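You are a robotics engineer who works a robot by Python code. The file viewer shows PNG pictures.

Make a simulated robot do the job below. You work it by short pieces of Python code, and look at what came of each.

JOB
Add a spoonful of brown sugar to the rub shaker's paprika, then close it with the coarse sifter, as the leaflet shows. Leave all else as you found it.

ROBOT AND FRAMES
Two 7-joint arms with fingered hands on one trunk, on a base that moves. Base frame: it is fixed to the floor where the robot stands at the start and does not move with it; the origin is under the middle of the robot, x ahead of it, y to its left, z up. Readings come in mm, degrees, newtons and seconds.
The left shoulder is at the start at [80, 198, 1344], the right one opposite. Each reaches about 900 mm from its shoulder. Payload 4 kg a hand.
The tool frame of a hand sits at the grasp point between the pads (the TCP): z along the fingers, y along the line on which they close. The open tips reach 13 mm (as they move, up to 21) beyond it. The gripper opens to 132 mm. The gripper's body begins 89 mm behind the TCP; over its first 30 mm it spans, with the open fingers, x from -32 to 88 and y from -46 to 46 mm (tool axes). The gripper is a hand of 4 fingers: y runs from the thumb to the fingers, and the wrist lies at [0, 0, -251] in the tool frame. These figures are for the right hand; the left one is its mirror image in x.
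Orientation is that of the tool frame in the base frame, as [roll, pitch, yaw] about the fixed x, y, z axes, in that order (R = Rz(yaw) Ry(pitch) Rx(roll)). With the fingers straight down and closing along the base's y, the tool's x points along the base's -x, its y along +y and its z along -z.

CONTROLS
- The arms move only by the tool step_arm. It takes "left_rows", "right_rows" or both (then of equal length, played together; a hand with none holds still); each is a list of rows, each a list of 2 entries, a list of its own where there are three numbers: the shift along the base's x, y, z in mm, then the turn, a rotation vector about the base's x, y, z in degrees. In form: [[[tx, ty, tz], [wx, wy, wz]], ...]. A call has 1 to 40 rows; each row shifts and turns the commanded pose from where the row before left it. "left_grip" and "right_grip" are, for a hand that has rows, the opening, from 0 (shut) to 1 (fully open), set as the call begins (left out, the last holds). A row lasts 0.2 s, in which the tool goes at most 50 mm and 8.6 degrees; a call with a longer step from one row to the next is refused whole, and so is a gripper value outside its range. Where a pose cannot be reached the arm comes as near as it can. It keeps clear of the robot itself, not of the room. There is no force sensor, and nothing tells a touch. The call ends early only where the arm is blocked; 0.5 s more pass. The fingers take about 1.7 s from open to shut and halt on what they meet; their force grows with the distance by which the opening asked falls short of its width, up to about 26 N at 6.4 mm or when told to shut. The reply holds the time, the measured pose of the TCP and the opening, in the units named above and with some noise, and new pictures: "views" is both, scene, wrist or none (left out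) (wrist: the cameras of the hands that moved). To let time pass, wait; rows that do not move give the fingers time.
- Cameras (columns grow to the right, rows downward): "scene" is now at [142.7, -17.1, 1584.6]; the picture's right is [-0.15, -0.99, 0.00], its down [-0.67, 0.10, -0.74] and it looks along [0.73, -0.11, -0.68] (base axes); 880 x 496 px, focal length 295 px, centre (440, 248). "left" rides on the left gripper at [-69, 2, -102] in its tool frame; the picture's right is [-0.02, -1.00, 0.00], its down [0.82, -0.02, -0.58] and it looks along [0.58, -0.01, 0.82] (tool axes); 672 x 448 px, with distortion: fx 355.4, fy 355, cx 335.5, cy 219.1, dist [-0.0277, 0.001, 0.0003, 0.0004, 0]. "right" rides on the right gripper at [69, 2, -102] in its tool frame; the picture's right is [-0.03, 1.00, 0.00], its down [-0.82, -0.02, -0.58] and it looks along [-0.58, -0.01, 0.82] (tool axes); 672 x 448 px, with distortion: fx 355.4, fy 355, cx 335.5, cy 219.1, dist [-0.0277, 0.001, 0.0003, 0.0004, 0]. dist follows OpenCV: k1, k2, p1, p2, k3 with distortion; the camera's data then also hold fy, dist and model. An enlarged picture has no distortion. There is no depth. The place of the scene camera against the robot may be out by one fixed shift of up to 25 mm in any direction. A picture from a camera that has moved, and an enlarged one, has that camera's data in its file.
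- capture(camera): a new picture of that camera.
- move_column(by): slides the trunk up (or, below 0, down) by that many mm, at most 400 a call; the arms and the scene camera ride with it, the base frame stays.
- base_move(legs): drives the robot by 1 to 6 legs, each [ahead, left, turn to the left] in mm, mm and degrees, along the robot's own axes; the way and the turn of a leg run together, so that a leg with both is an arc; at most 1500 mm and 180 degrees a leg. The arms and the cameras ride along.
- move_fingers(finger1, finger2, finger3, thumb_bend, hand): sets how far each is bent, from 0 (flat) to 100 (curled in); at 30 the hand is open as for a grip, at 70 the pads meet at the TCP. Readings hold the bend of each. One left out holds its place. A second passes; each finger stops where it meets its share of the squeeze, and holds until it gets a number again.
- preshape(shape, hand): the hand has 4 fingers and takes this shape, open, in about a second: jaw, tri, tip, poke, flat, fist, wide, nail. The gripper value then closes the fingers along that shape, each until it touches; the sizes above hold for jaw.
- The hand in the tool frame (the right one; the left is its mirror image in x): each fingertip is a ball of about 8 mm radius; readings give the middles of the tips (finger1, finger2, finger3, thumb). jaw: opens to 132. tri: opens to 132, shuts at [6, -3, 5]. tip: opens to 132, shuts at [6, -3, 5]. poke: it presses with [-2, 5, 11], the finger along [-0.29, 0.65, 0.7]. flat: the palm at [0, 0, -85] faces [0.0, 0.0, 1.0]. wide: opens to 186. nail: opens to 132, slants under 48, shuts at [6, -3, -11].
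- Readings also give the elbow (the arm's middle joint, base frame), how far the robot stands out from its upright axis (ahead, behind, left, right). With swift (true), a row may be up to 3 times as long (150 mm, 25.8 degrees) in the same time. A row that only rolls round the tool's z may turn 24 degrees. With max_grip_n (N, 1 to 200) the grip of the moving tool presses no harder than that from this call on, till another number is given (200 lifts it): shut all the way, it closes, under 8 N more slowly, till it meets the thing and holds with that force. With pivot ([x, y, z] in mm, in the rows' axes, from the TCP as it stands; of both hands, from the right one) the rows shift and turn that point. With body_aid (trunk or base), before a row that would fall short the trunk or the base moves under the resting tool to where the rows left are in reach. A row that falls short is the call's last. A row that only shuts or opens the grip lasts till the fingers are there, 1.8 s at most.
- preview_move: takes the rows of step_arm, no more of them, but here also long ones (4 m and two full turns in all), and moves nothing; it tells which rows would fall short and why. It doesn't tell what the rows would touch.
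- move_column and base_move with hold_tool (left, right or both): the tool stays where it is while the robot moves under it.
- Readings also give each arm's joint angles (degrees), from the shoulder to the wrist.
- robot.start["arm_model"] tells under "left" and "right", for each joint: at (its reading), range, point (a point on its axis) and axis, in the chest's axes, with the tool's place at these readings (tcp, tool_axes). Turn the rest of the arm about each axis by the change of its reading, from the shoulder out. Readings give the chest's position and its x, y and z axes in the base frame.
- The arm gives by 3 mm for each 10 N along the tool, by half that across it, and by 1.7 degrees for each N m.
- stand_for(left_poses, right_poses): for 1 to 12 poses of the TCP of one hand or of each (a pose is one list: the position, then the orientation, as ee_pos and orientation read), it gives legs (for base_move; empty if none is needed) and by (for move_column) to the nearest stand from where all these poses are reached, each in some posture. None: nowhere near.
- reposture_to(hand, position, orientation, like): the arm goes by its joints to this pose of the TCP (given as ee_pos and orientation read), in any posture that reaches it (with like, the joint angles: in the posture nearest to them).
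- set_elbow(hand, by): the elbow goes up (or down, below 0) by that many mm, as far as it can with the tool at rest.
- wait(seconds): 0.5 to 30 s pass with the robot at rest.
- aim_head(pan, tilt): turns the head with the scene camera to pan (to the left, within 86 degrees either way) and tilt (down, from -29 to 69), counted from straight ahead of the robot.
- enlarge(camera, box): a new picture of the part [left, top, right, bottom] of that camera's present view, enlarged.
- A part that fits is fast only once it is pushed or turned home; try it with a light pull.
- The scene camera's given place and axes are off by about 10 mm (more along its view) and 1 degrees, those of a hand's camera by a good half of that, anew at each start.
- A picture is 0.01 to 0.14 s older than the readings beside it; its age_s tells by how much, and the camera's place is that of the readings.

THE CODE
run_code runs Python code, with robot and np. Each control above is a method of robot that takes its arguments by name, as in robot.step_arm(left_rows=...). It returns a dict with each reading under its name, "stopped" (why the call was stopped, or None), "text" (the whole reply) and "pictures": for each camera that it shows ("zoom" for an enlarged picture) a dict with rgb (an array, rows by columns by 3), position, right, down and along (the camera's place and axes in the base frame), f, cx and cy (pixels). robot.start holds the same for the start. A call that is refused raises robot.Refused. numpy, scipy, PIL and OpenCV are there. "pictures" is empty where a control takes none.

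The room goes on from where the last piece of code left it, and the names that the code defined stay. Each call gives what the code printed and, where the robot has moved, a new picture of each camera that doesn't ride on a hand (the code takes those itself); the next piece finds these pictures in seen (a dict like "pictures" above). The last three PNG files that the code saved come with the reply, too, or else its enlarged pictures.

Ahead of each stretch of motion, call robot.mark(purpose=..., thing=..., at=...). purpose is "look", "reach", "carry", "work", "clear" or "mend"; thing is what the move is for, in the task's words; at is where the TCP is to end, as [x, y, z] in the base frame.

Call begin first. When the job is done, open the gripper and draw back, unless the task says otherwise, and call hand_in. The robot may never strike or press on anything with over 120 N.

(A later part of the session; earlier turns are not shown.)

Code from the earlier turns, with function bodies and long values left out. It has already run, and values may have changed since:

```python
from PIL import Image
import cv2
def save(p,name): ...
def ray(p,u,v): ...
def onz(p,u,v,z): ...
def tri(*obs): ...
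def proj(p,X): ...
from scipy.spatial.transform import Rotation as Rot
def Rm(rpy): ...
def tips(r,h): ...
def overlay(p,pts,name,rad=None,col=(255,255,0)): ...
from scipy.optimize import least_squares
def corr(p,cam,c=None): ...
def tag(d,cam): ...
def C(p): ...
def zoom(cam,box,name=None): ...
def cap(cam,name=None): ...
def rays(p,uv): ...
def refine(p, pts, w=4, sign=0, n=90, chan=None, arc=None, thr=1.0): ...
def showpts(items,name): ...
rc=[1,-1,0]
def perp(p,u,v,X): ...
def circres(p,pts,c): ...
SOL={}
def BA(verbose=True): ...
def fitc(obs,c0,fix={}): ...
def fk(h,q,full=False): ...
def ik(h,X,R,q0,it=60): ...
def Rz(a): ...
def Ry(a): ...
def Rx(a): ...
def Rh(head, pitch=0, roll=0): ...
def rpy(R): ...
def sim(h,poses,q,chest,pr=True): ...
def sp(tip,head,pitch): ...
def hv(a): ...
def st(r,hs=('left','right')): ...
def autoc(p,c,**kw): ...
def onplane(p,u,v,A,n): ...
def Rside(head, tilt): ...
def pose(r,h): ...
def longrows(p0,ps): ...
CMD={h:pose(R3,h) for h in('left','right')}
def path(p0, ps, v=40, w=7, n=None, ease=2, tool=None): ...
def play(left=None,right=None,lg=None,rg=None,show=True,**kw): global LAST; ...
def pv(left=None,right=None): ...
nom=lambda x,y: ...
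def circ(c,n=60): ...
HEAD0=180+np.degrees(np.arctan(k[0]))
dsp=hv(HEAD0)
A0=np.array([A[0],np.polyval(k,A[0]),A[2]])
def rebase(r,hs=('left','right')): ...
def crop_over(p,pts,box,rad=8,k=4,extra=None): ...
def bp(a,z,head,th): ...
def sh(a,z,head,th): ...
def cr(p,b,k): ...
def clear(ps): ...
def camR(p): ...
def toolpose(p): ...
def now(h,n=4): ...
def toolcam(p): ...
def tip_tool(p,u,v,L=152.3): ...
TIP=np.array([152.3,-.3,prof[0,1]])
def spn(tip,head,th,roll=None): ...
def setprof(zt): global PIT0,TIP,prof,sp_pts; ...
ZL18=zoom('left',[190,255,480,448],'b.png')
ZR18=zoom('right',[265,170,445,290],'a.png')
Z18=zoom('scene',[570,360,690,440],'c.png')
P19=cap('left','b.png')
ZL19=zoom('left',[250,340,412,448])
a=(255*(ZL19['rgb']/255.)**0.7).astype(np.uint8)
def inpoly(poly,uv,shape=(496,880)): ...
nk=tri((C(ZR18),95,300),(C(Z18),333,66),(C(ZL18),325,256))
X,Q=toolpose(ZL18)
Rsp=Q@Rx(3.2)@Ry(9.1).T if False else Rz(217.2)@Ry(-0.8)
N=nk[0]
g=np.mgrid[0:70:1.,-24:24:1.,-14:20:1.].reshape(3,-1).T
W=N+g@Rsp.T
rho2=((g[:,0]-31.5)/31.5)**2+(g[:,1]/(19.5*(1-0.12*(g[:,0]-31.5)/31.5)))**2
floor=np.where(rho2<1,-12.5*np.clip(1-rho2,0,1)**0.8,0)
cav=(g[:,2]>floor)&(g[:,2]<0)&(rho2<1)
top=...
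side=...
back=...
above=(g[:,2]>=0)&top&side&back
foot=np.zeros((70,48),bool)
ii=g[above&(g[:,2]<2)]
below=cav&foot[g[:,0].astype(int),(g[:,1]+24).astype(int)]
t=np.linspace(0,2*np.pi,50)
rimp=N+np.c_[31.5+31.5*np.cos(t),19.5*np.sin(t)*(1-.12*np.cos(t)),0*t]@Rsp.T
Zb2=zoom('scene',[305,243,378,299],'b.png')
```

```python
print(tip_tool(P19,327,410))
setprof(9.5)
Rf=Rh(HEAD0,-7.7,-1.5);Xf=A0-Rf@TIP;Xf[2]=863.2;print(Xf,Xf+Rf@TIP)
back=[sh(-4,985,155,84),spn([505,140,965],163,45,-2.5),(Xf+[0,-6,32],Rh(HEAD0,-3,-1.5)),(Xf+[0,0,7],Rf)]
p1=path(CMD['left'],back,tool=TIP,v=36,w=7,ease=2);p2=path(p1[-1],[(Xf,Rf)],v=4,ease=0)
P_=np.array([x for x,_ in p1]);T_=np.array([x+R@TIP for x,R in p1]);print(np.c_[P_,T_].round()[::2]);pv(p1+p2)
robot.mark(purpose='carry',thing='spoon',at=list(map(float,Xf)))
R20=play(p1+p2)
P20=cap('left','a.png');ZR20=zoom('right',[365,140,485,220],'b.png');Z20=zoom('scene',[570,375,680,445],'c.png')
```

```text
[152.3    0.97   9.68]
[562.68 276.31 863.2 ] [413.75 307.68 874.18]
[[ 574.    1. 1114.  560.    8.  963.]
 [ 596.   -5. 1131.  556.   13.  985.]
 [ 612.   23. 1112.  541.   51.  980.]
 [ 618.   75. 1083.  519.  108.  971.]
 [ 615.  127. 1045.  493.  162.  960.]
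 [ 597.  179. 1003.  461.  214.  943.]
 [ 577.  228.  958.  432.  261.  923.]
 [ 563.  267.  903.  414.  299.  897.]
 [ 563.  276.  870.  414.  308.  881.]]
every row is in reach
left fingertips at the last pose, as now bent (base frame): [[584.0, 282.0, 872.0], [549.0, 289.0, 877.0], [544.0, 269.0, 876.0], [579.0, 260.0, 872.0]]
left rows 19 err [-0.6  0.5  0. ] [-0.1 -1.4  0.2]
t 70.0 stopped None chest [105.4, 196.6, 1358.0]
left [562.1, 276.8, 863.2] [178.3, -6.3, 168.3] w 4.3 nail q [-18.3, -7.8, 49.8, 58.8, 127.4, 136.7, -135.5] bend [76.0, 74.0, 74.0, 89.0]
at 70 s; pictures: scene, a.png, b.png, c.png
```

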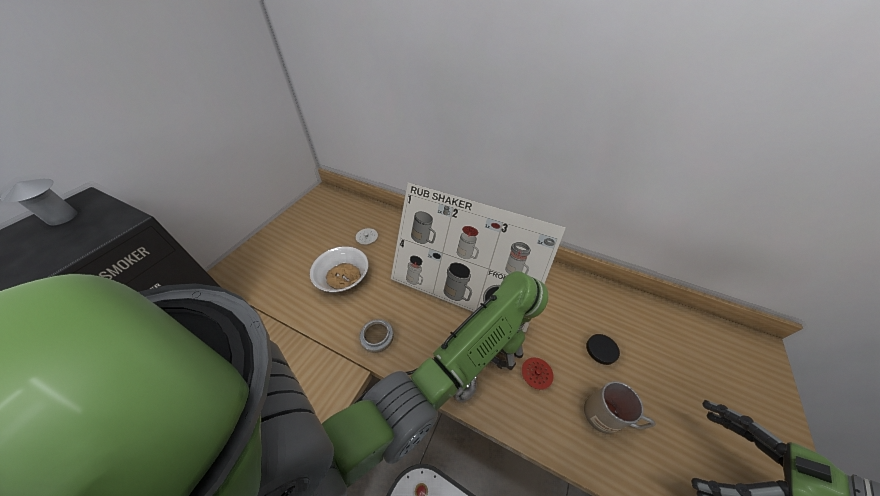

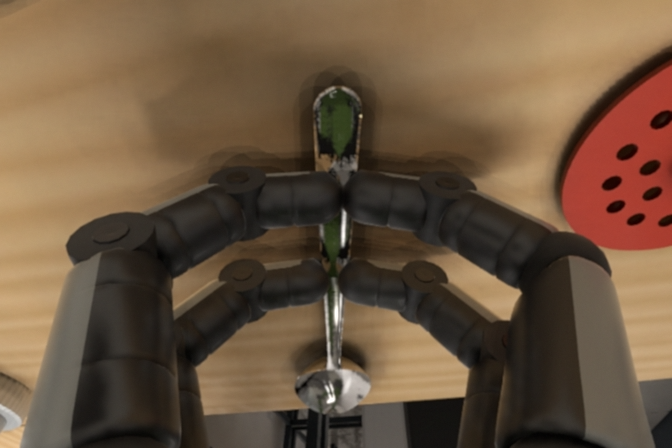

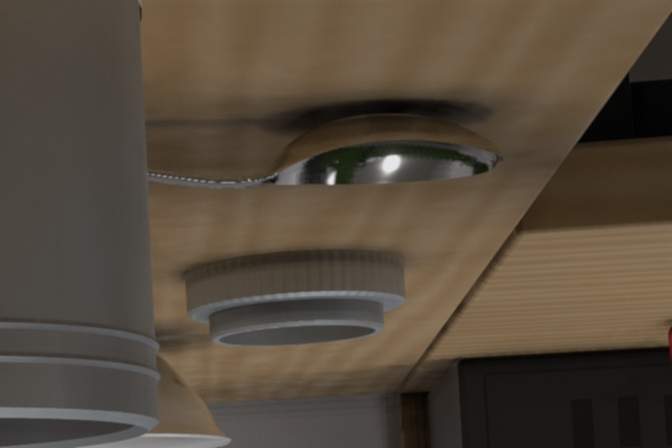

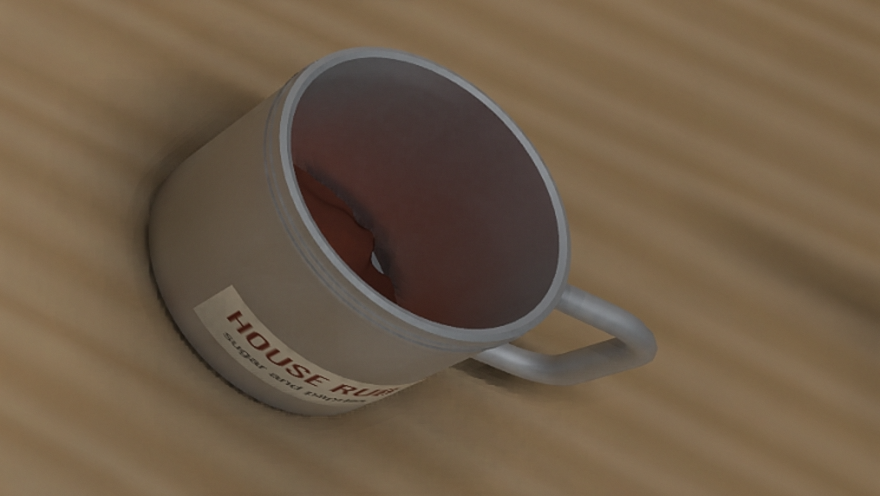

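```python
X,Q=CMD['left']
HS=168.
K=np.array([*SOL['red'][:2],0.])
Rs=Rh(HS,-1);Gk=K+18*hv(HS)
robot.mark(purpose='clear',thing='spoon',at=list(map(float,X+[0,0,28])))
h0=(X+[0,0,1.0],Q)
pA=[h0]*3+path(h0,[(X+[0,0,28],Rh(HEAD0,-5,-1))],v=14,ease=1)
r=play(pA,lg=28/132,show=False)
robot.mark(purpose='reach',thing='coarse sifter',at=list(map(float,Gk+[0,0,888])))
R21=play(path(CMD['left'],[((X+Gk)/2*[1,1,0]+[0,0,902],Rh(HS,-3)),(Gk+[0,0,888],Rs)],v=32,ease=2))
print(R21['left_fingertips'])
P21=cap('left','a.png');ZL21=zoom('left',[170,10,500,230],'b.png');Z21=zoom('scene',[430,325,560,405],'c.png')
```

```text
left rows 6 err [-1.3 -0.6  0.7] [-0.  -1.   0.1]
left rows 6 err [ 1.3 -0.8 -1.8] [-0.1 -1.1  0.2]
t 73.2 stopped None chest [107.0, 196.1, 1353.7]
left [554.2, 165.7, 886.2] [179.9, 0.1, 168.2] w 27.2 nail q [-32.1, -3.4, 45.9, 64.2, 129.0, 135.5, -120.7] bend [67.0, 67.0, 67.0, 50.0]
[[-16.9, 21.4, -11.4], [18.2, 22.0, -11.8], [18.1, -22.0, -11.0], [-18.0, -21.9, -11.6]]
at 73 s; pictures: scene, a.png, b.png, c.png
```

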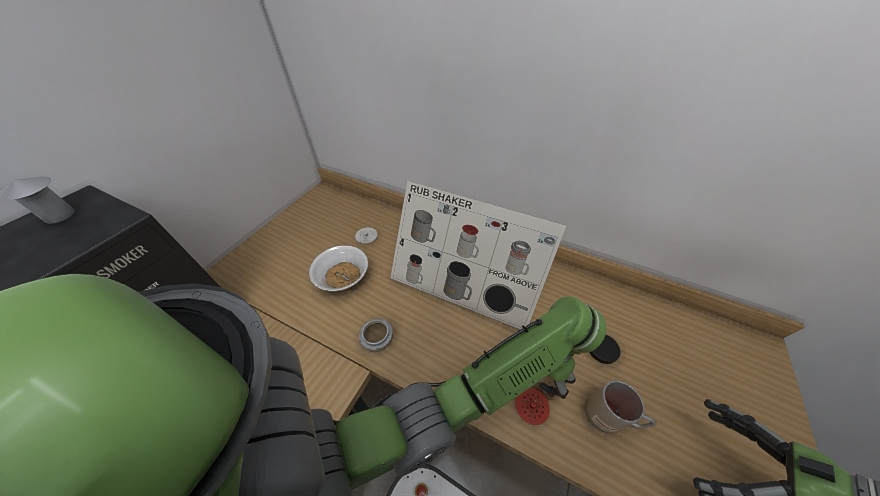

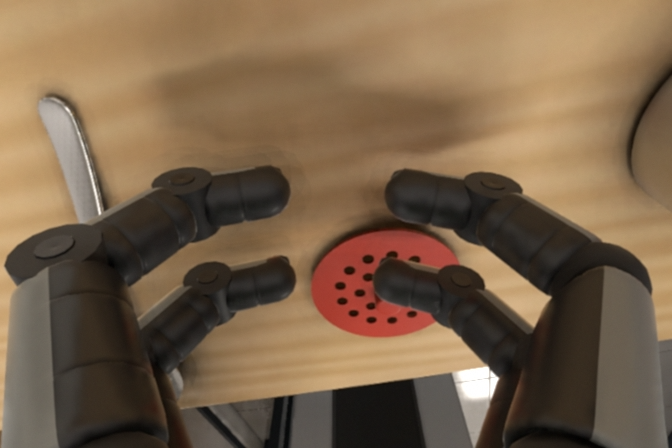

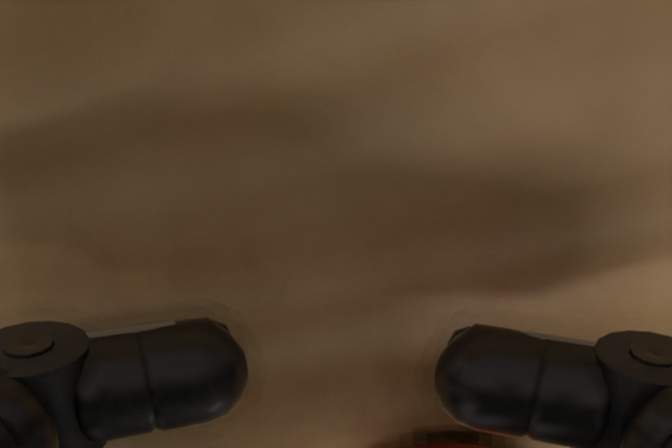

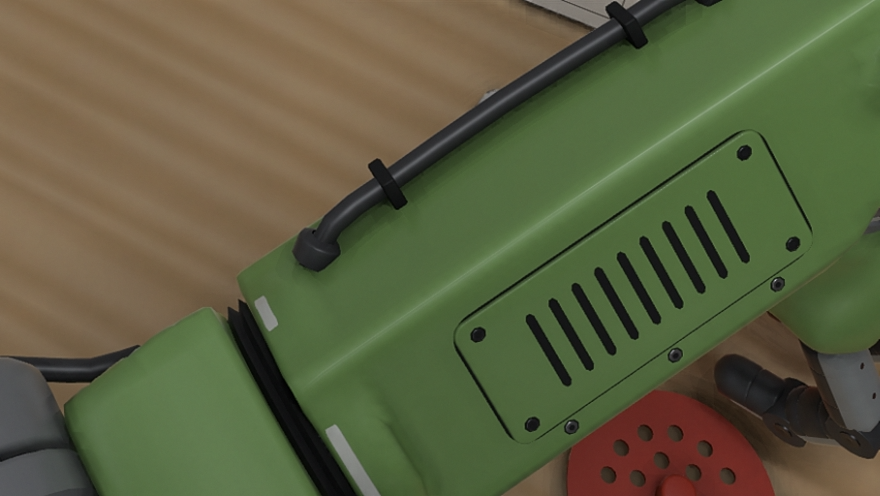

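```python
pl=C(P21)
print('tail',onz(pl,50,97,863),'was',A0-dsp*196)
print('handle',onz(pl,92,215,868),'bowl',onz(pl,180,385,874))
ZL21=zoom('left',[280,205,490,345],'a.png')
Z21b=zoom('scene',[490,375,580,435],'b.png')
print(onz(pl,385,283,865.5))
print(r['text'])
ZR21=zoom('right',[330,120,510,240],'c.png')
```

```text
tail [610.09 258.05 863.  ] was [605.53 267.21 873.97]
handle [562.84 267.32 868.  ] bowl [443.33 280.56 874.  ]
[497.31 149.74 865.5 ]
t: 71.7
left_ee_pos: [561.4, 275.7, 891.9]
left_orientation: [178.8, -4.0, 168.2]
left_gripper_width: 27.2
left_shape: nail
left_bend: [67.0, 67.0, 67.0, 50.0]
left_fingertips: [[-16.9, 21.4, -11.4], [18.2, 22.0, -11.8], [18.1, -22.0, -11.0], [-18.0, -21.9, -11.6]]
left_joint angles: [-18.1, -11.4, 55.3, 61.3, 124.9, 140.5, -138.5]
left_elbow: [288.2, 361.5, 1094.6]
right_ee_pos: [545.6, -132.5, 973.3]
right_orientation: [-179.9, 50.1, -97.0]
right_gripper_width: 132.0
right_shape: jaw
right_bend: [30.0, 30.0, 30.0, 30.0]
right_fingertips: [[17.8, 74.3, 4.7], [-17.7, 74.0, 5.6], [-18.0, -73.6, 5.1], [18.3, -74.1, 4.7]]
right_joint angles: [44.2, -3.3, 75.0, 18.1, 152.5, 160.7, -97.3]
right_elbow: [299.5, -110.4, 1174.2]
left joints allow a turn about the tool's z of: [40.0, -330.0]
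trunk travel left (down, up): [-767.0, 73.0]
robot x, y, heading: [103.1, 196.5, 0.1]
stands out: [562.0, 275.0, 282.0, 585.0]
chest position: [105.3, 196.6, 1358.0]
chest axes: [[1.0, 0.0031, -0.002], [-0.0031, 1.0, 0.0011], [0.002, -0.0011, 1.0]]
head pan, tilt: [30.0, 48.1]
at 73 s; pictures: a.png, b.png, c.png
```

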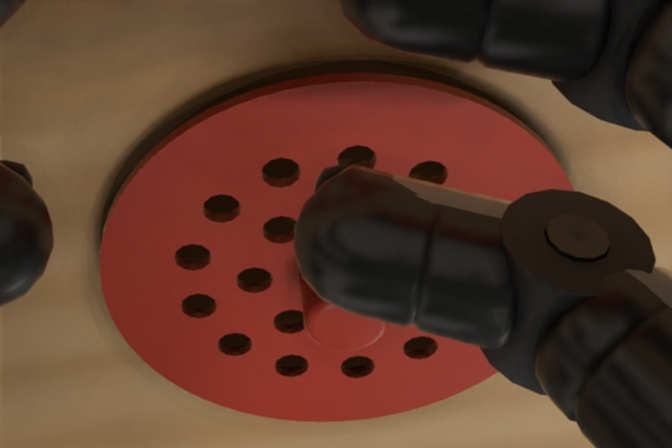

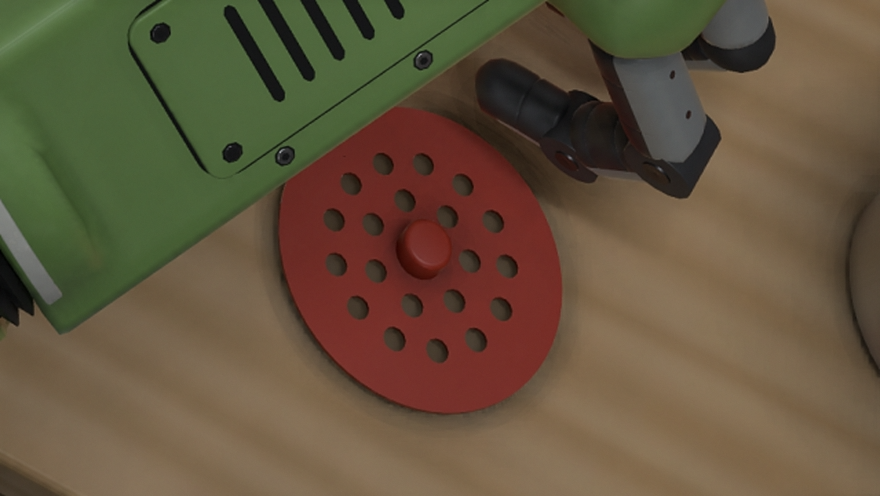

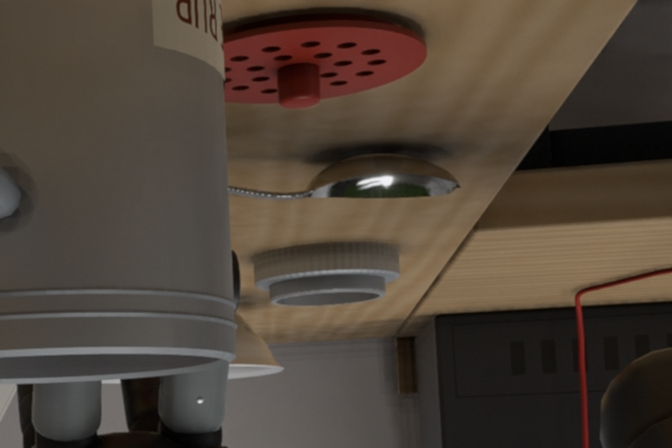

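```python
c0=[497.3,149.7,865.5,38]
e1=autoc(ZL21,c0,sign=-1,chan=rc,w=8,arc=lambda u,v:v>235 and u<490)
e2=autoc(Z21b,c0,sign=-1,chan=rc,w=8,arc=lambda u,v:u>400 or v>200)
ZR21b=zoom('right',[380,115,455,165])
print(fitc([e1],c0,{3:38}),fitc([e2],c0,{3:38,2:865.5}),fitc([e1,e2],c0,{3:38}))
c1=fitc([e1,e2],c0,{3:38})[0]
print('knob',tri((C(ZL21),346,324),(C(Z21b),426,246),(C(ZR21),299,101)))
showpts([e1,e2,(ZR21b,proj(C(ZR21b),circ(c1)))],'a.png')
a=(255*(ZR21b['rgb']/255.)**0.7).astype(np.uint8);Image.fromarray(a).resize((1344,896),Image.BICUBIC).save('b.png')
print(ZR21b['f']/np.linalg.norm(c1[:3]-C(ZR21b)['position']),C(ZR21b)['position'])
```

```text
(array([492.33, 149.35, 865.67,  38.  ]), 0.01) (array([496.73, 150.15, 865.5 ,  38.  ]), 1.25) (array([496.64, 149.92, 865.89,  38.  ]), 1.08)
knob (array([491.66, 150.44, 875.63]), [0.6, 0.8, 0.7])
7.483771950313446 [ 521.84 -252.3   985.81]
at 73 s; pictures: a.png, b.png
```

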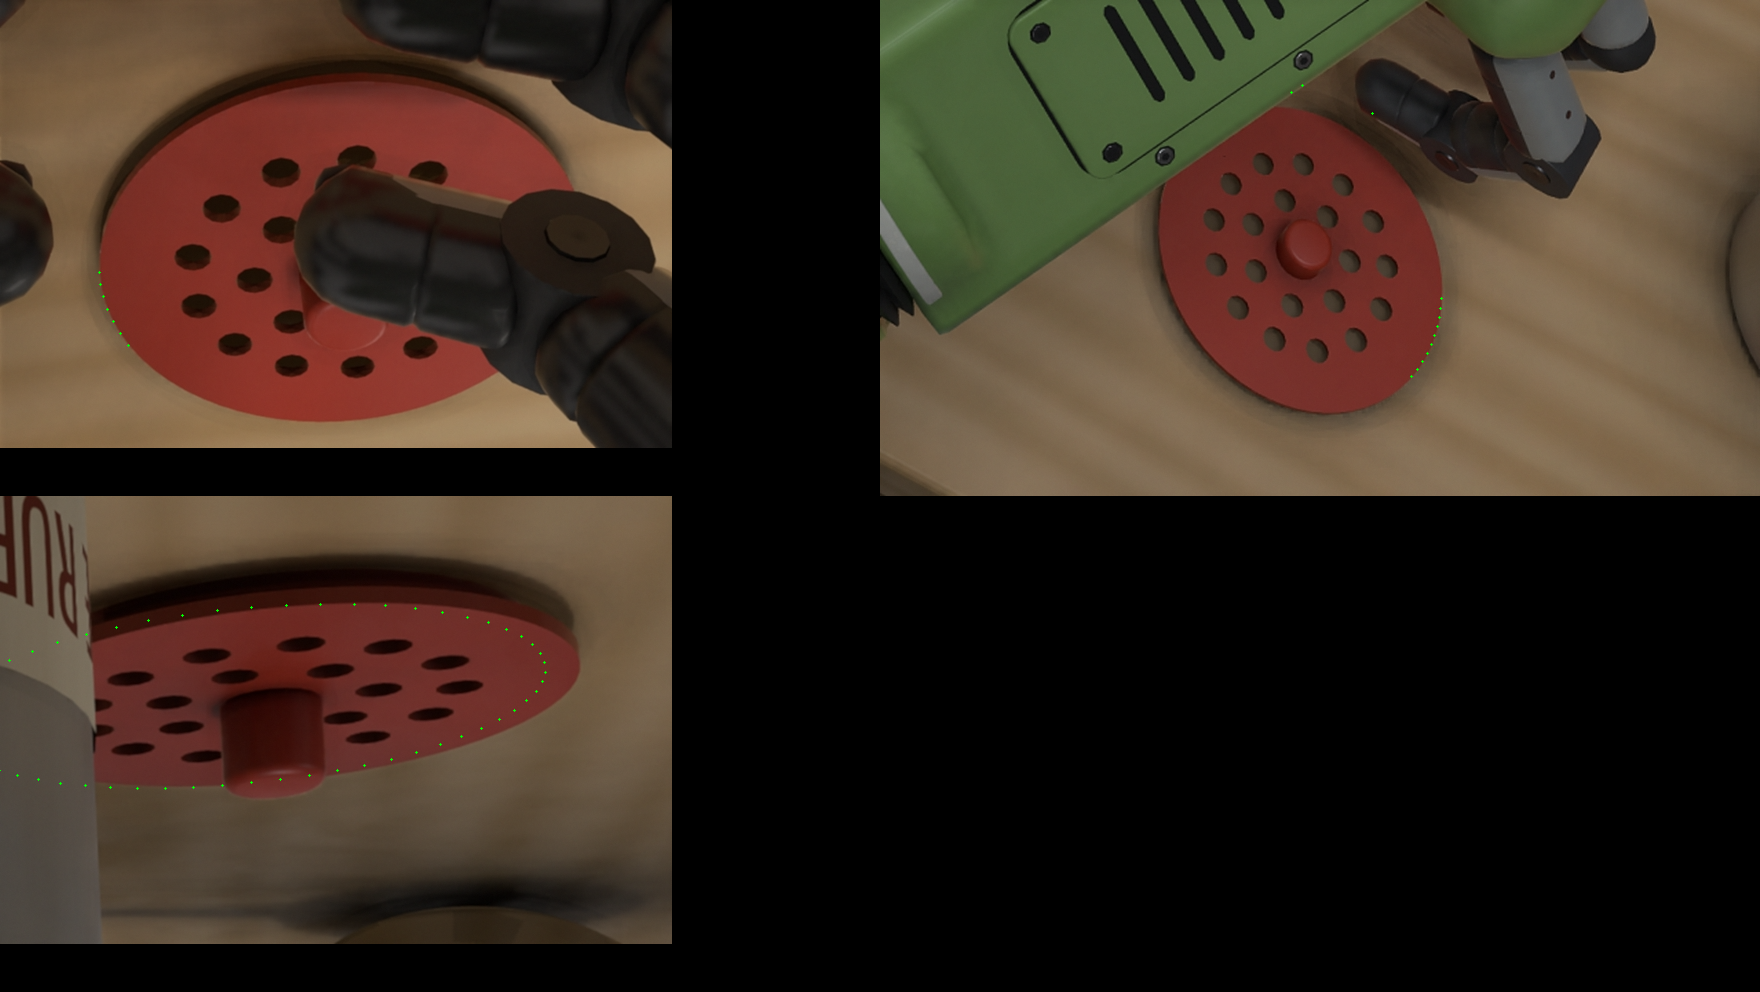

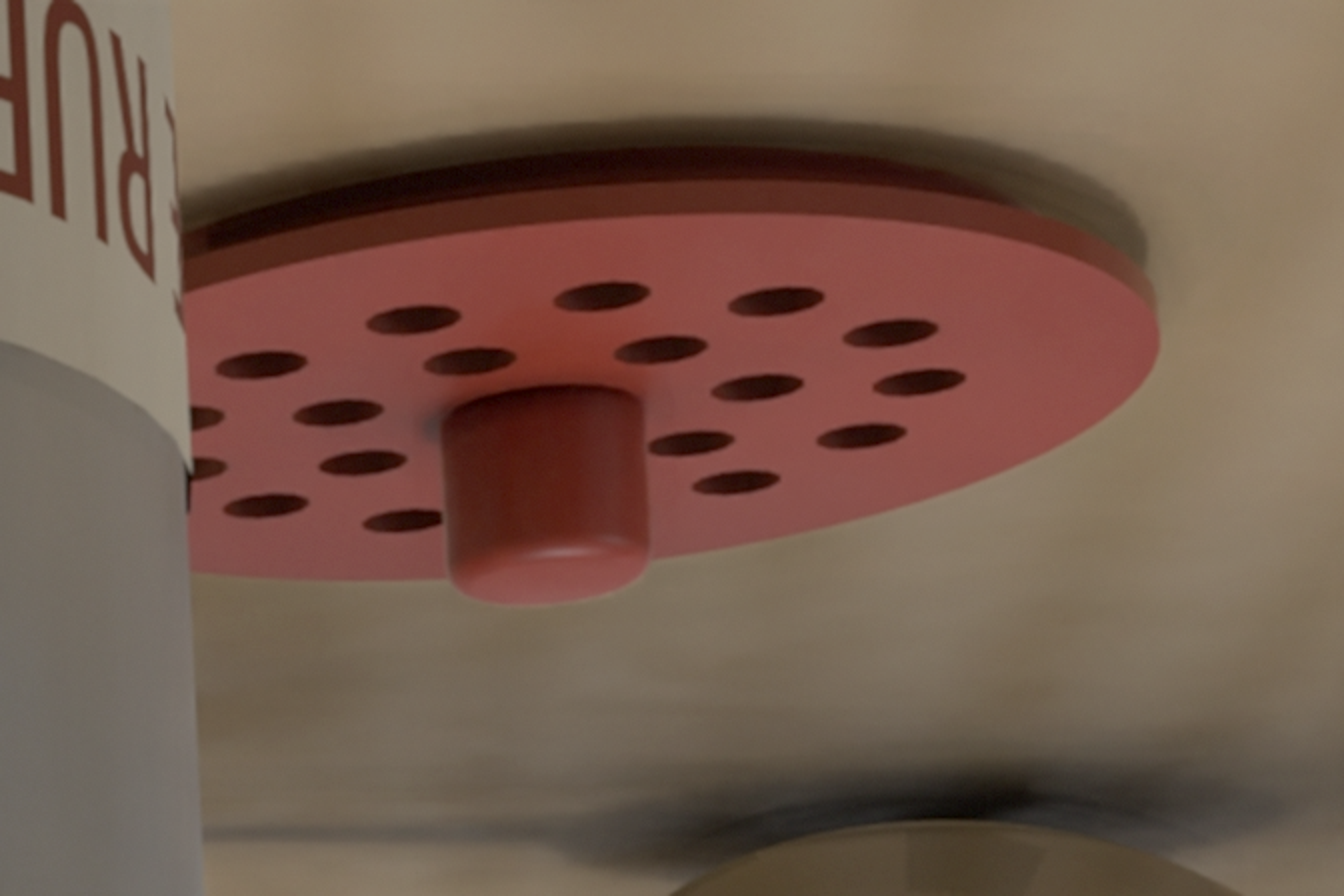

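```python
c0=[492,150,865.7,38]
e1=autoc(ZL21,c0,sign=-1,chan=rc,w=8,arc=lambda u,v:v>235 and u<490)
e2=autoc(Z21b,c0,sign=-1,chan=rc,w=8,arc=lambda u,v:u>400 or v>200)
print(fitc([e1],c0,{3:38}),fitc([e2],c0,{3:38,2:865.7}))
c1=fitc([e1,e2],c0,{3:38})[0];print(c1)
def sync(r,h,p=None,w=0.5):
    X,Q=pose(r,h)
    if p is not None:
        X2,Q2=toolpose(p);X=(X+X2)/2;Q=Rot.from_matrix(np.array([Q,Q2])).mean().as_matrix()
    print('sync',(X-CMD[h][0]).round(1));CMD[h]=(CMD[h][0]+w*(X-CMD[h][0]),Q)
sync(R21,'left',P21,0.4)
K=np.array([c1[0],c1[1],0]);Gk=K+18*hv(HS)
robot.mark(purpose='reach',thing='coarse sifter',at=list(map(float,Gk+[0,0,865.5])))
p1=path(CMD['left'],[(Gk+[8,1,889],Rs),(Gk+[0,0,880],Rs),(Gk+[0,0,866],Rs)],v=22,ease=3)
R22=play(p1)
P22=cap('left','a.png');ZL22=zoom('left',[185,90,485,290],'b.png');ZR22=zoom('right',[380,110,480,177],'c.png')
```

```text
(array([491.09, 149.72, 864.33,  38.  ]), 0.04) (array([491.69, 150.79, 865.7 ,  38.  ]), 0.06)
[491.99 150.47 864.68  38.  ]
sync [ 1.6 -1.1 -1.1]
left rows 8 err [ 0.2  0.1 -0.4] [-0.  -0.2  0.3]
t 75.2 stopped None chest [106.5, 196.3, 1353.7]
left [474.6, 154.3, 865.6] [-180.0, -0.8, 168.3] w 27.2 nail q [-39.7, -14.9, 46.8, 74.2, 129.4, 136.0, -113.2] bend [67.0, 67.0, 67.0, 50.0]
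at 75 s; pictures: scene, a.png, b.png, c.png
```

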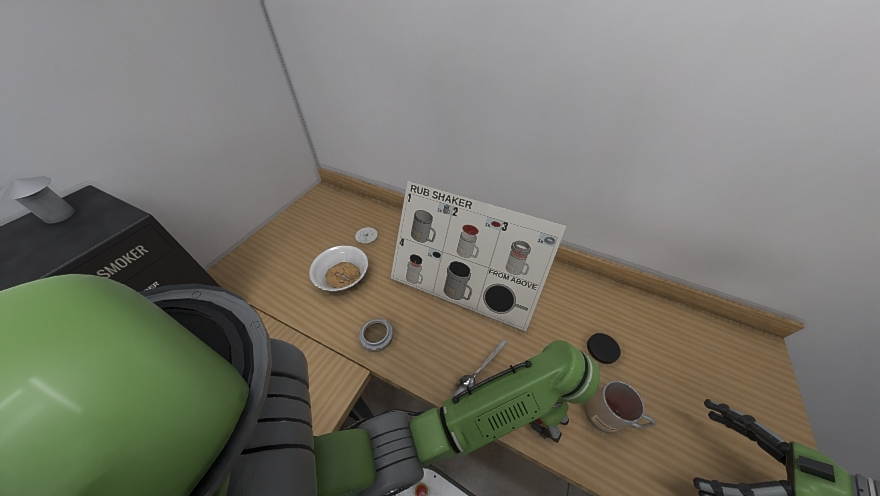

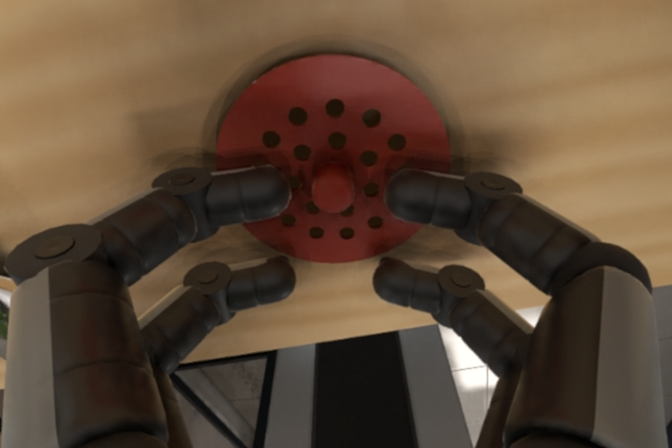

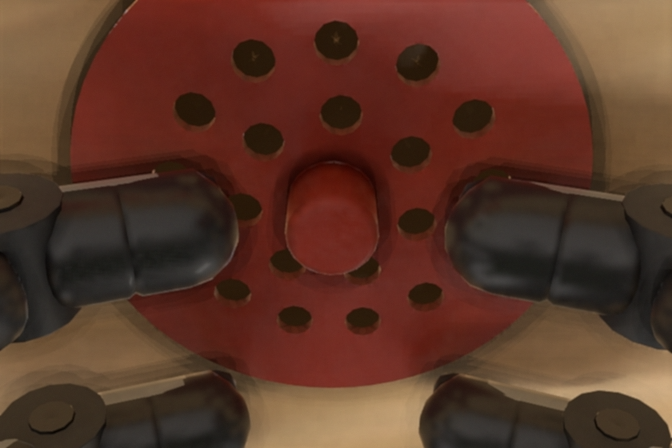

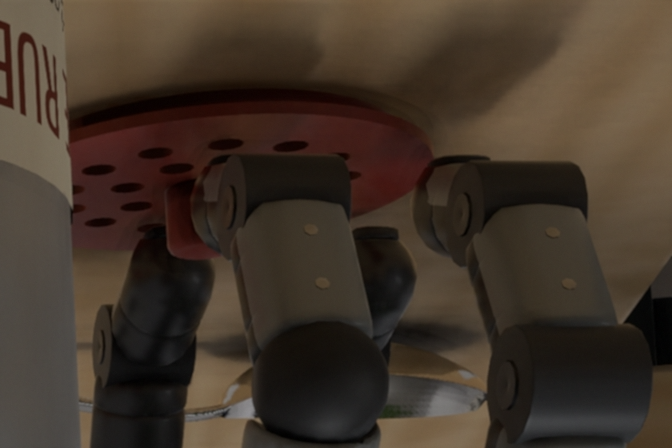

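```python
def fit3(p,pts,R,c0,n0=(0,0,1.),tilt=True):
    # circle of radius R with free tilt, camera p already corrected
    o,d=rays(p,pts);n0=np.array(n0,float)
    def f(x):
        n=Rot.from_rotvec([x[3],x[4],0],degrees=True).apply(n0);X=o+d*(((x[:3]-o)@n)/(d@n))[:,None]
        return np.r_[np.linalg.norm(X-x[:3],axis=1)-R,x[3:5]*(0.02 if tilt else 100)]
    s=least_squares(f,np.r_[c0,0,0],loss='soft_l1',f_scale=.2);return s.x,round(float(np.sqrt((s.fun[:-2]**2).mean())),2)
def tooledge(p,c,arc,**kw):
    uv=proj(toolcam(p),circ(c,24));q=refine(p,uv,arc=arc,n=150,**kw);return q
arcS=lambda u,v:(v<160) or (v>228 and v<258 and (u<275 or u>395) and False) or (v>235 and 300<u<370) or (226<v<250)
q=tooledge(P22,[-19,1,0.5,38],arcS,sign=-1,chan=rc,w=8)
print(fit3(toolcam(P22),q,38,[-18,0,0]),fit3(toolcam(P22),q,38,[-18,0,0],tilt=False))
showpts([(P22,q)],'a.png')
print(onz(toolcam(ZL22),332,231,-10),onz(toolcam(ZL22),181,234,-11),onz(toolcam(ZL22),503,240,-11))
```

```text
(array([-16.58,  -0.43,   0.29,  -0.1 ,  -1.54]), 0.08) (array([-16.64,  -0.34,   1.08,   0.  ,  -0.  ]), 0.18)
[-17.03  -0.59 -10.  ] [-16.83  19.97 -11.  ] [-16.54 -24.04 -11.  ]
at 75 s; pictures: a.png
```

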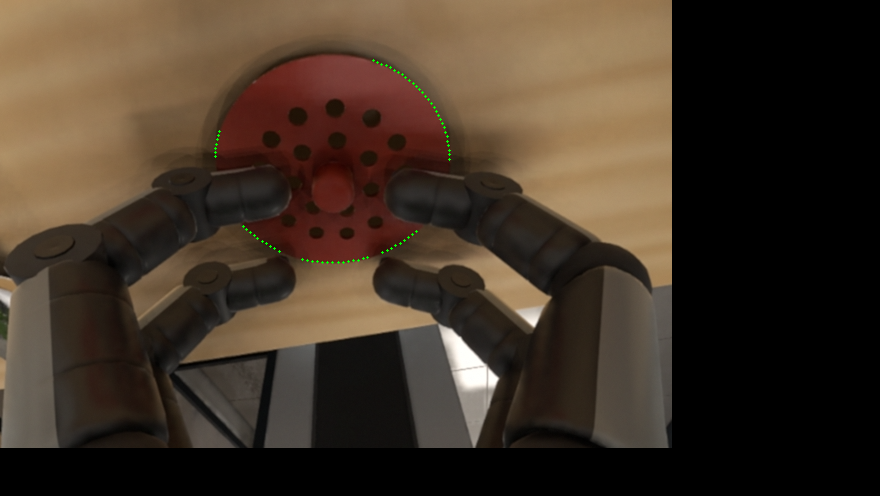

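```python
X,Q=CMD['left'];T=X+Q@np.array([0,1.3,1.9])
robot.mark(purpose='reach',thing='coarse sifter',at=list(map(float,T)))
R23=play([(T,Q)]*9,lg=0,max_grip_n=6)
print(R23['left_fingertips'])
P23=cap('left','a.png');ZL23=zoom('left',[185,90,485,290],'b.png');ZR23=zoom('right',[380,110,480,177],'c.png')
q=tooledge(P23,[-17,-1.5,-1,38],arcS,sign=-1,chan=rc,w=8);print(fit3(toolcam(P23),q,38,[-18,0,0]))
```

```text
left rows 9 err [ 0.2 -0.8  0.1] [-0.1 -0.1  0.2]
t 77.1 stopped None chest [107.2, 196.9, 1354.0]
left [474.8, 154.7, 864.2] [-179.9, -0.9, 168.2] w 5.1 nail q [-39.4, -14.9, 46.5, 74.3, 129.6, 135.6, -113.2] bend [73.0, 76.0, 76.0, 57.0]
[[-18.5, 11.7, -11.1], [18.2, 6.0, -11.4], [18.6, -5.7, -12.3], [-18.5, -12.8, -10.9]]
(array([-15.82,  -2.88,  -0.93,   0.96,  -3.2 ]), 0.87)
at 77 s; pictures: scene, a.png, b.png, c.png
```

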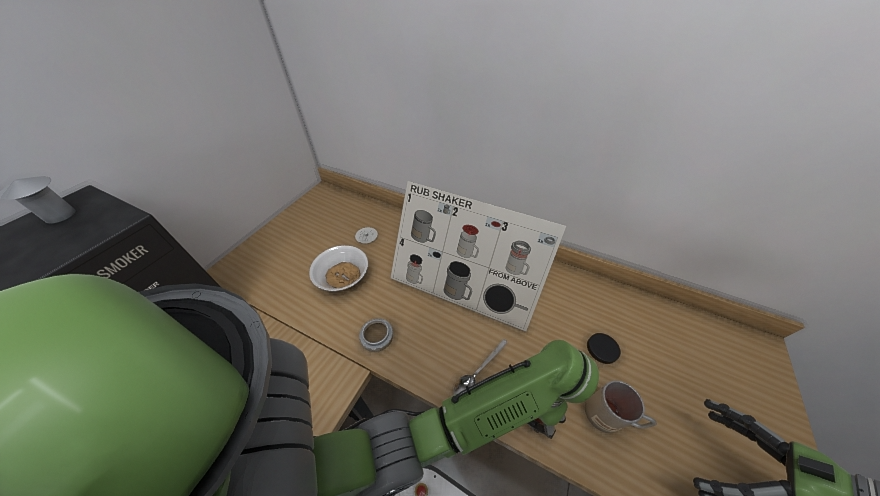

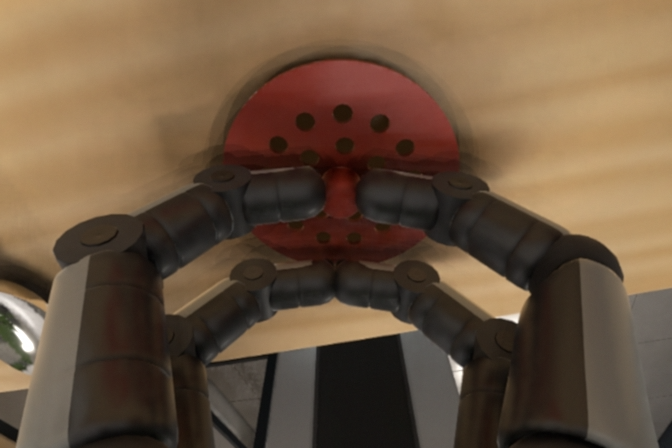

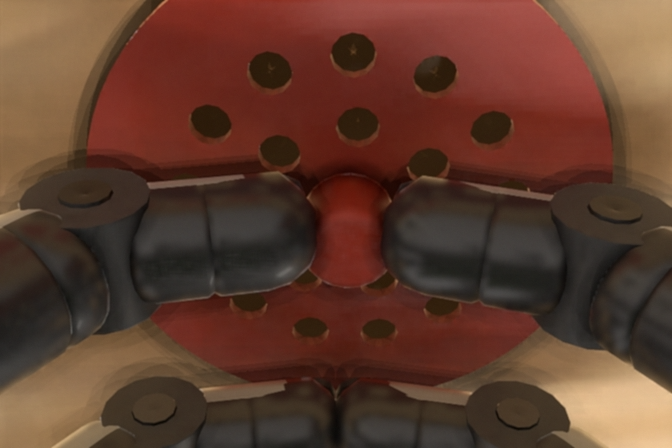

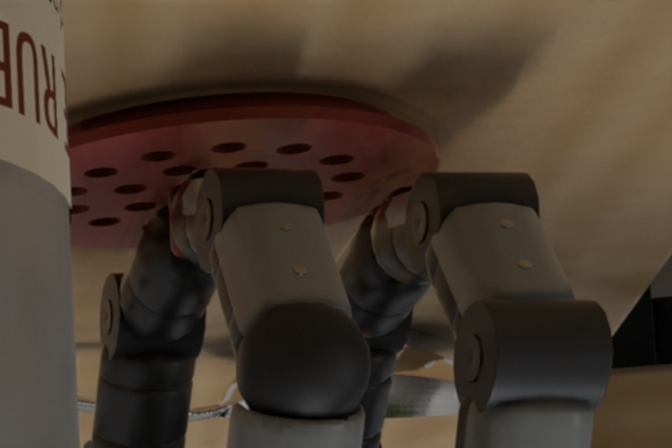

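```python
X,Q=CMD['left']
robot.mark(purpose='carry',thing='coarse sifter',at=list(map(float,X+[0,0,25])))
R24=play(path(CMD['left'],[(X+[0,0,25],Q)],v=9,ease=2))
print(R24['left_fingertips'])
P24=cap('left','a.png');ZL24=zoom('left',[185,90,485,290],'b.png');ZR24=zoom('right',[380,125,480,192],'c.png')
```

```text
left rows 5 err [-1.5  0.   0.8] [-0.2 -0.1  0.2]
t 78.4 stopped None chest [107.3, 196.9, 1354.0]
left [473.1, 155.5, 889.9] [-179.8, -0.9, 168.2] w 5.1 nail q [-39.4, -16.8, 51.9, 74.0, 125.4, 141.5, -117.5] bend [73.0, 76.0, 76.0, 57.0]
[[-18.2, 9.6, -11.2], [18.2, 6.0, -11.4], [18.6, -5.7, -12.3], [-18.5, -12.8, -10.9]]
at 78 s; pictures: scene, a.png, b.png, c.png
```

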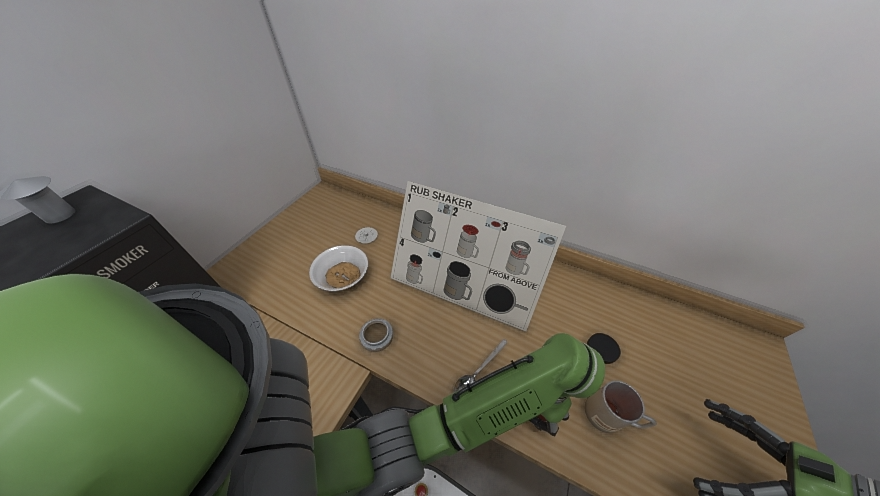

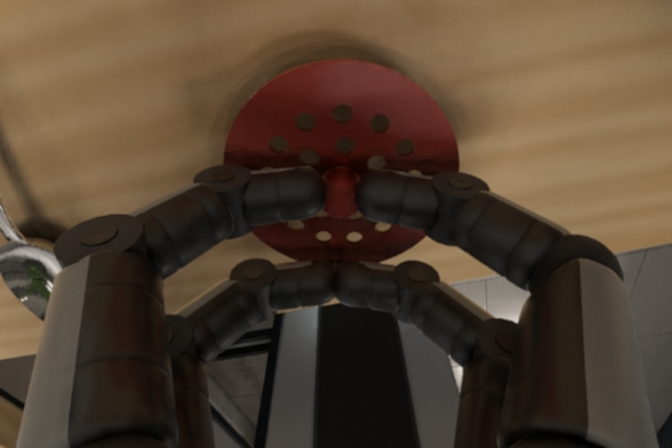

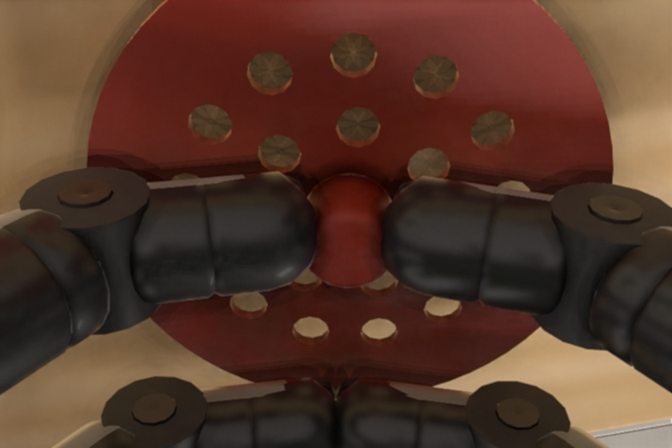

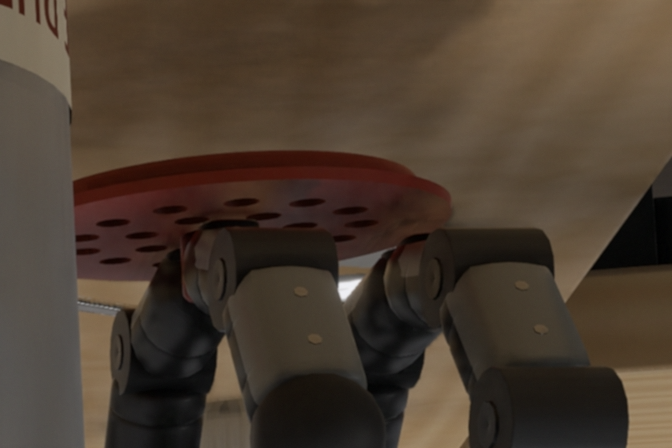

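```python
arcS=lambda u,v:(v<160) or (232<v<257 and (u<290 or u>385))
q=tooledge(P24,[-15.8,-2.9,-1,38],arcS,sign=-1,chan=rc,w=4);f_=fit3(toolcam(P24),q,38,[-18,0,0]);print(f_,fit3(toolcam(P24),q,38,[-18,0,0],tilt=False))
Z24=zoom('scene',[570,375,680,445]);m=autoc(Z24,SOL['rim'],sign=1,w=8,arc=lambda u,v:True);print(fitc([m],SOL['rim'],{2:965,3:34.9}),SOL['rim'])
showpts([(P24,q),m],'a.png')
```

```text
(array([-15.64,  -2.94,  -0.54,   0.2 ,  -1.1 ]), 0.18) (array([-15.53,  -2.97,  -0.19,   0.  ,  -0.  ]), 0.23)
(array([555.19,  10.18, 965.  ,  34.9 ]), 0.03) [555.14  10.21 964.96  34.9 ]
at 78 s; pictures: a.png
```

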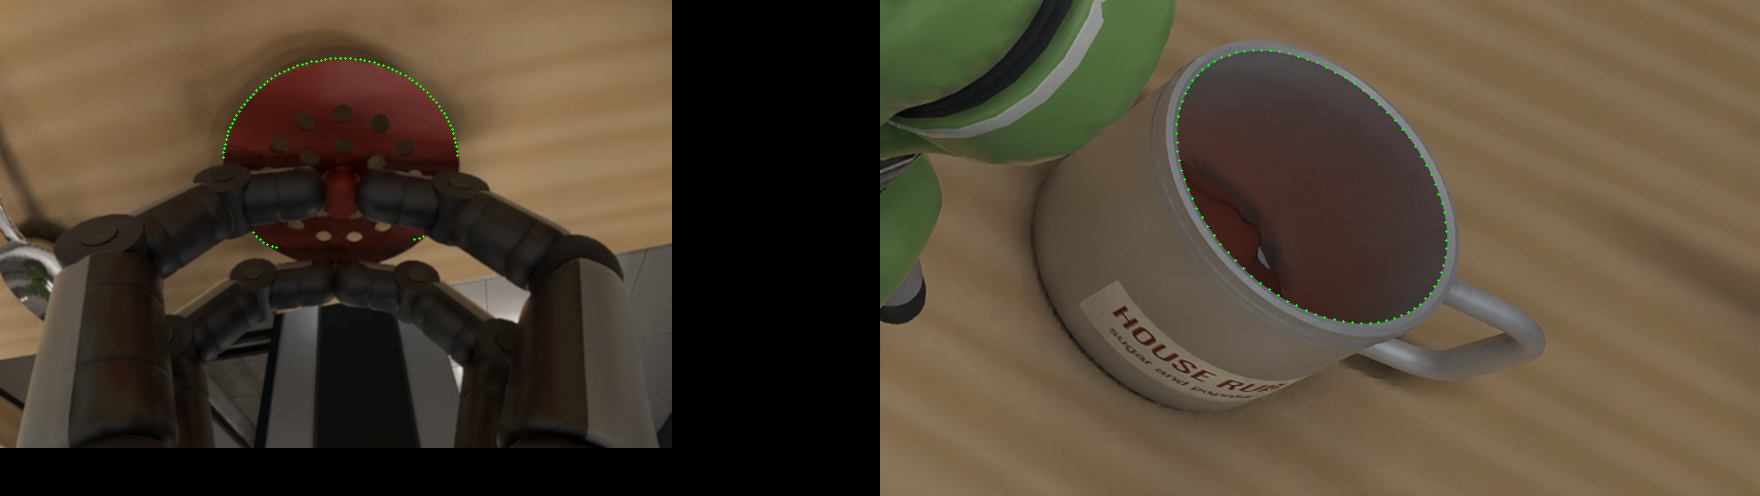

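```python
DS=np.array([-16.2,-2.0,-0.6]);Q=CMD['left'][1]
def dp(c,Q=Q): return (np.array(c,float)-Q@DS,Q)
p1=path(CMD['left'],[dp([498,137,955]),dp([518,90,987]),dp([550,22,986]),dp([555.2,10.2,978])],v=32,ease=3)
robot.mark(purpose='carry',thing='coarse sifter',at=list(map(float,p1[-1][0])))
R25=play(p1)
P25=cap('left','a.png');ZR25=zoom('right',[275,175,410,265],'b.png');Z25=zoom('scene',[570,370,680,445],'c.png')
```

```text
left rows 10 err [ 0.5 -0.2 -0.1] [ 0.  -0.   0.2]
t 80.9 stopped None chest [106.2, 195.0, 1365.6]
left [540.3, 15.3, 977.6] [180.0, -1.0, 168.2] w 5.1 nail q [-46.8, 19.6, 43.5, 46.4, 124.6, 142.6, -110.9] bend [73.0, 76.0, 76.0, 57.0]
at 81 s; pictures: scene, a.png, b.png, c.png
```

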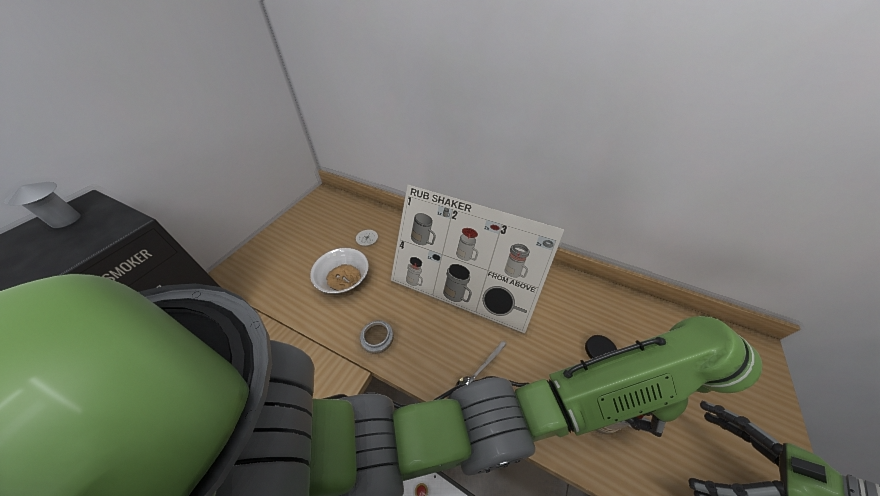

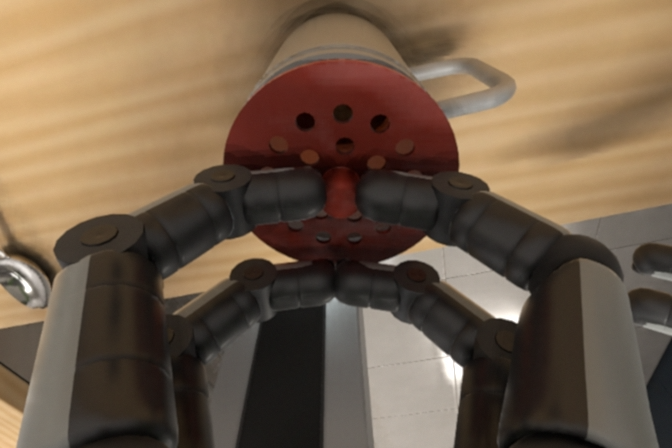

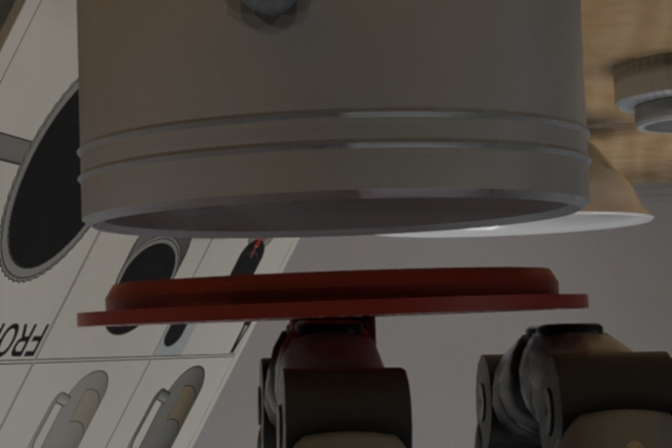

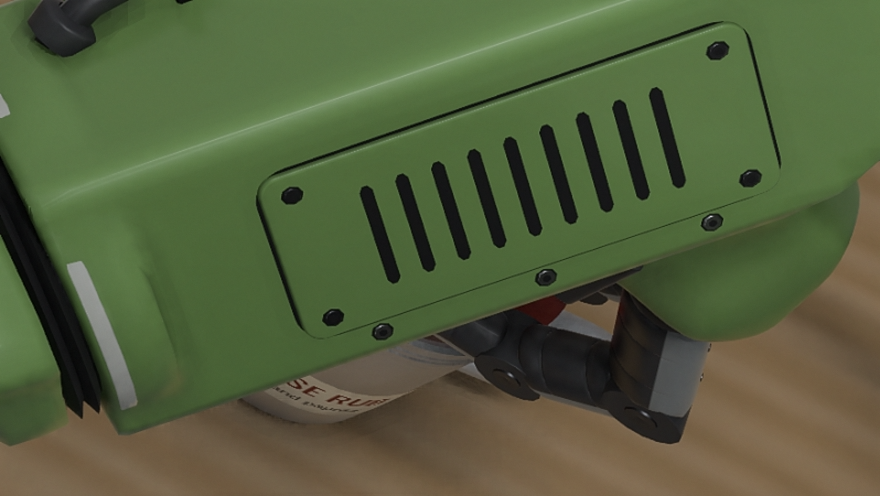

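```python
def sidec(p,l,r_,R):
    # centre of a horizontal circle from its two side extremes
    o,d=rays(C(p),[l,r_]);m=d.sum(0);m/=np.linalg.norm(m);ang=np.arccos(d[0]@d[1])/2
    return o+m*R/np.sin(ang),o,m
def atdist(p,l,r_,c):
    _,o,m=sidec(p,l,r_,38);return o+m*((np.array(c)-o)[:2]@m[:2])/(m[:2]@m[:2])
a=atdist(ZR25,(82,221),(589,201),SOL['rim'][:3]);b=atdist(ZR25,(77.5,326),(588,307),SOL['rim'][:3]);print(a,b,b-a)
ZL25=zoom('left',[215,0,455,160],'a.png')
q=tooledge(P25,[-15.6,-2.9,-.5,38],arcS,sign=-1,chan=rc,w=4);fd=fit3(toolcam(P25),q,38,[-18,0,0]);print(fd)
X,Q2=toolpose(P25);dc=X+Q2@fd[0][:3];print('disc',dc)
rm=SOL['rim']
showpts([(ZL25,proj(C(ZL25),np.vstack([circ([rm[0],rm[1],z,R_],120) for z,R_ in((863,37.5),(957.7,38.6),(953.4,38.6))])))],'b.png')
```

```text
[555.17  10.2  964.29] [556.1   10.08 980.12] [ 0.93 -0.12 15.83]
(array([-15.48,  -2.9 ,   0.31,   1.33,  -0.73]), 0.26)
disc [554.79   9.53 978.52]
at 81 s; pictures: a.png, b.png
```

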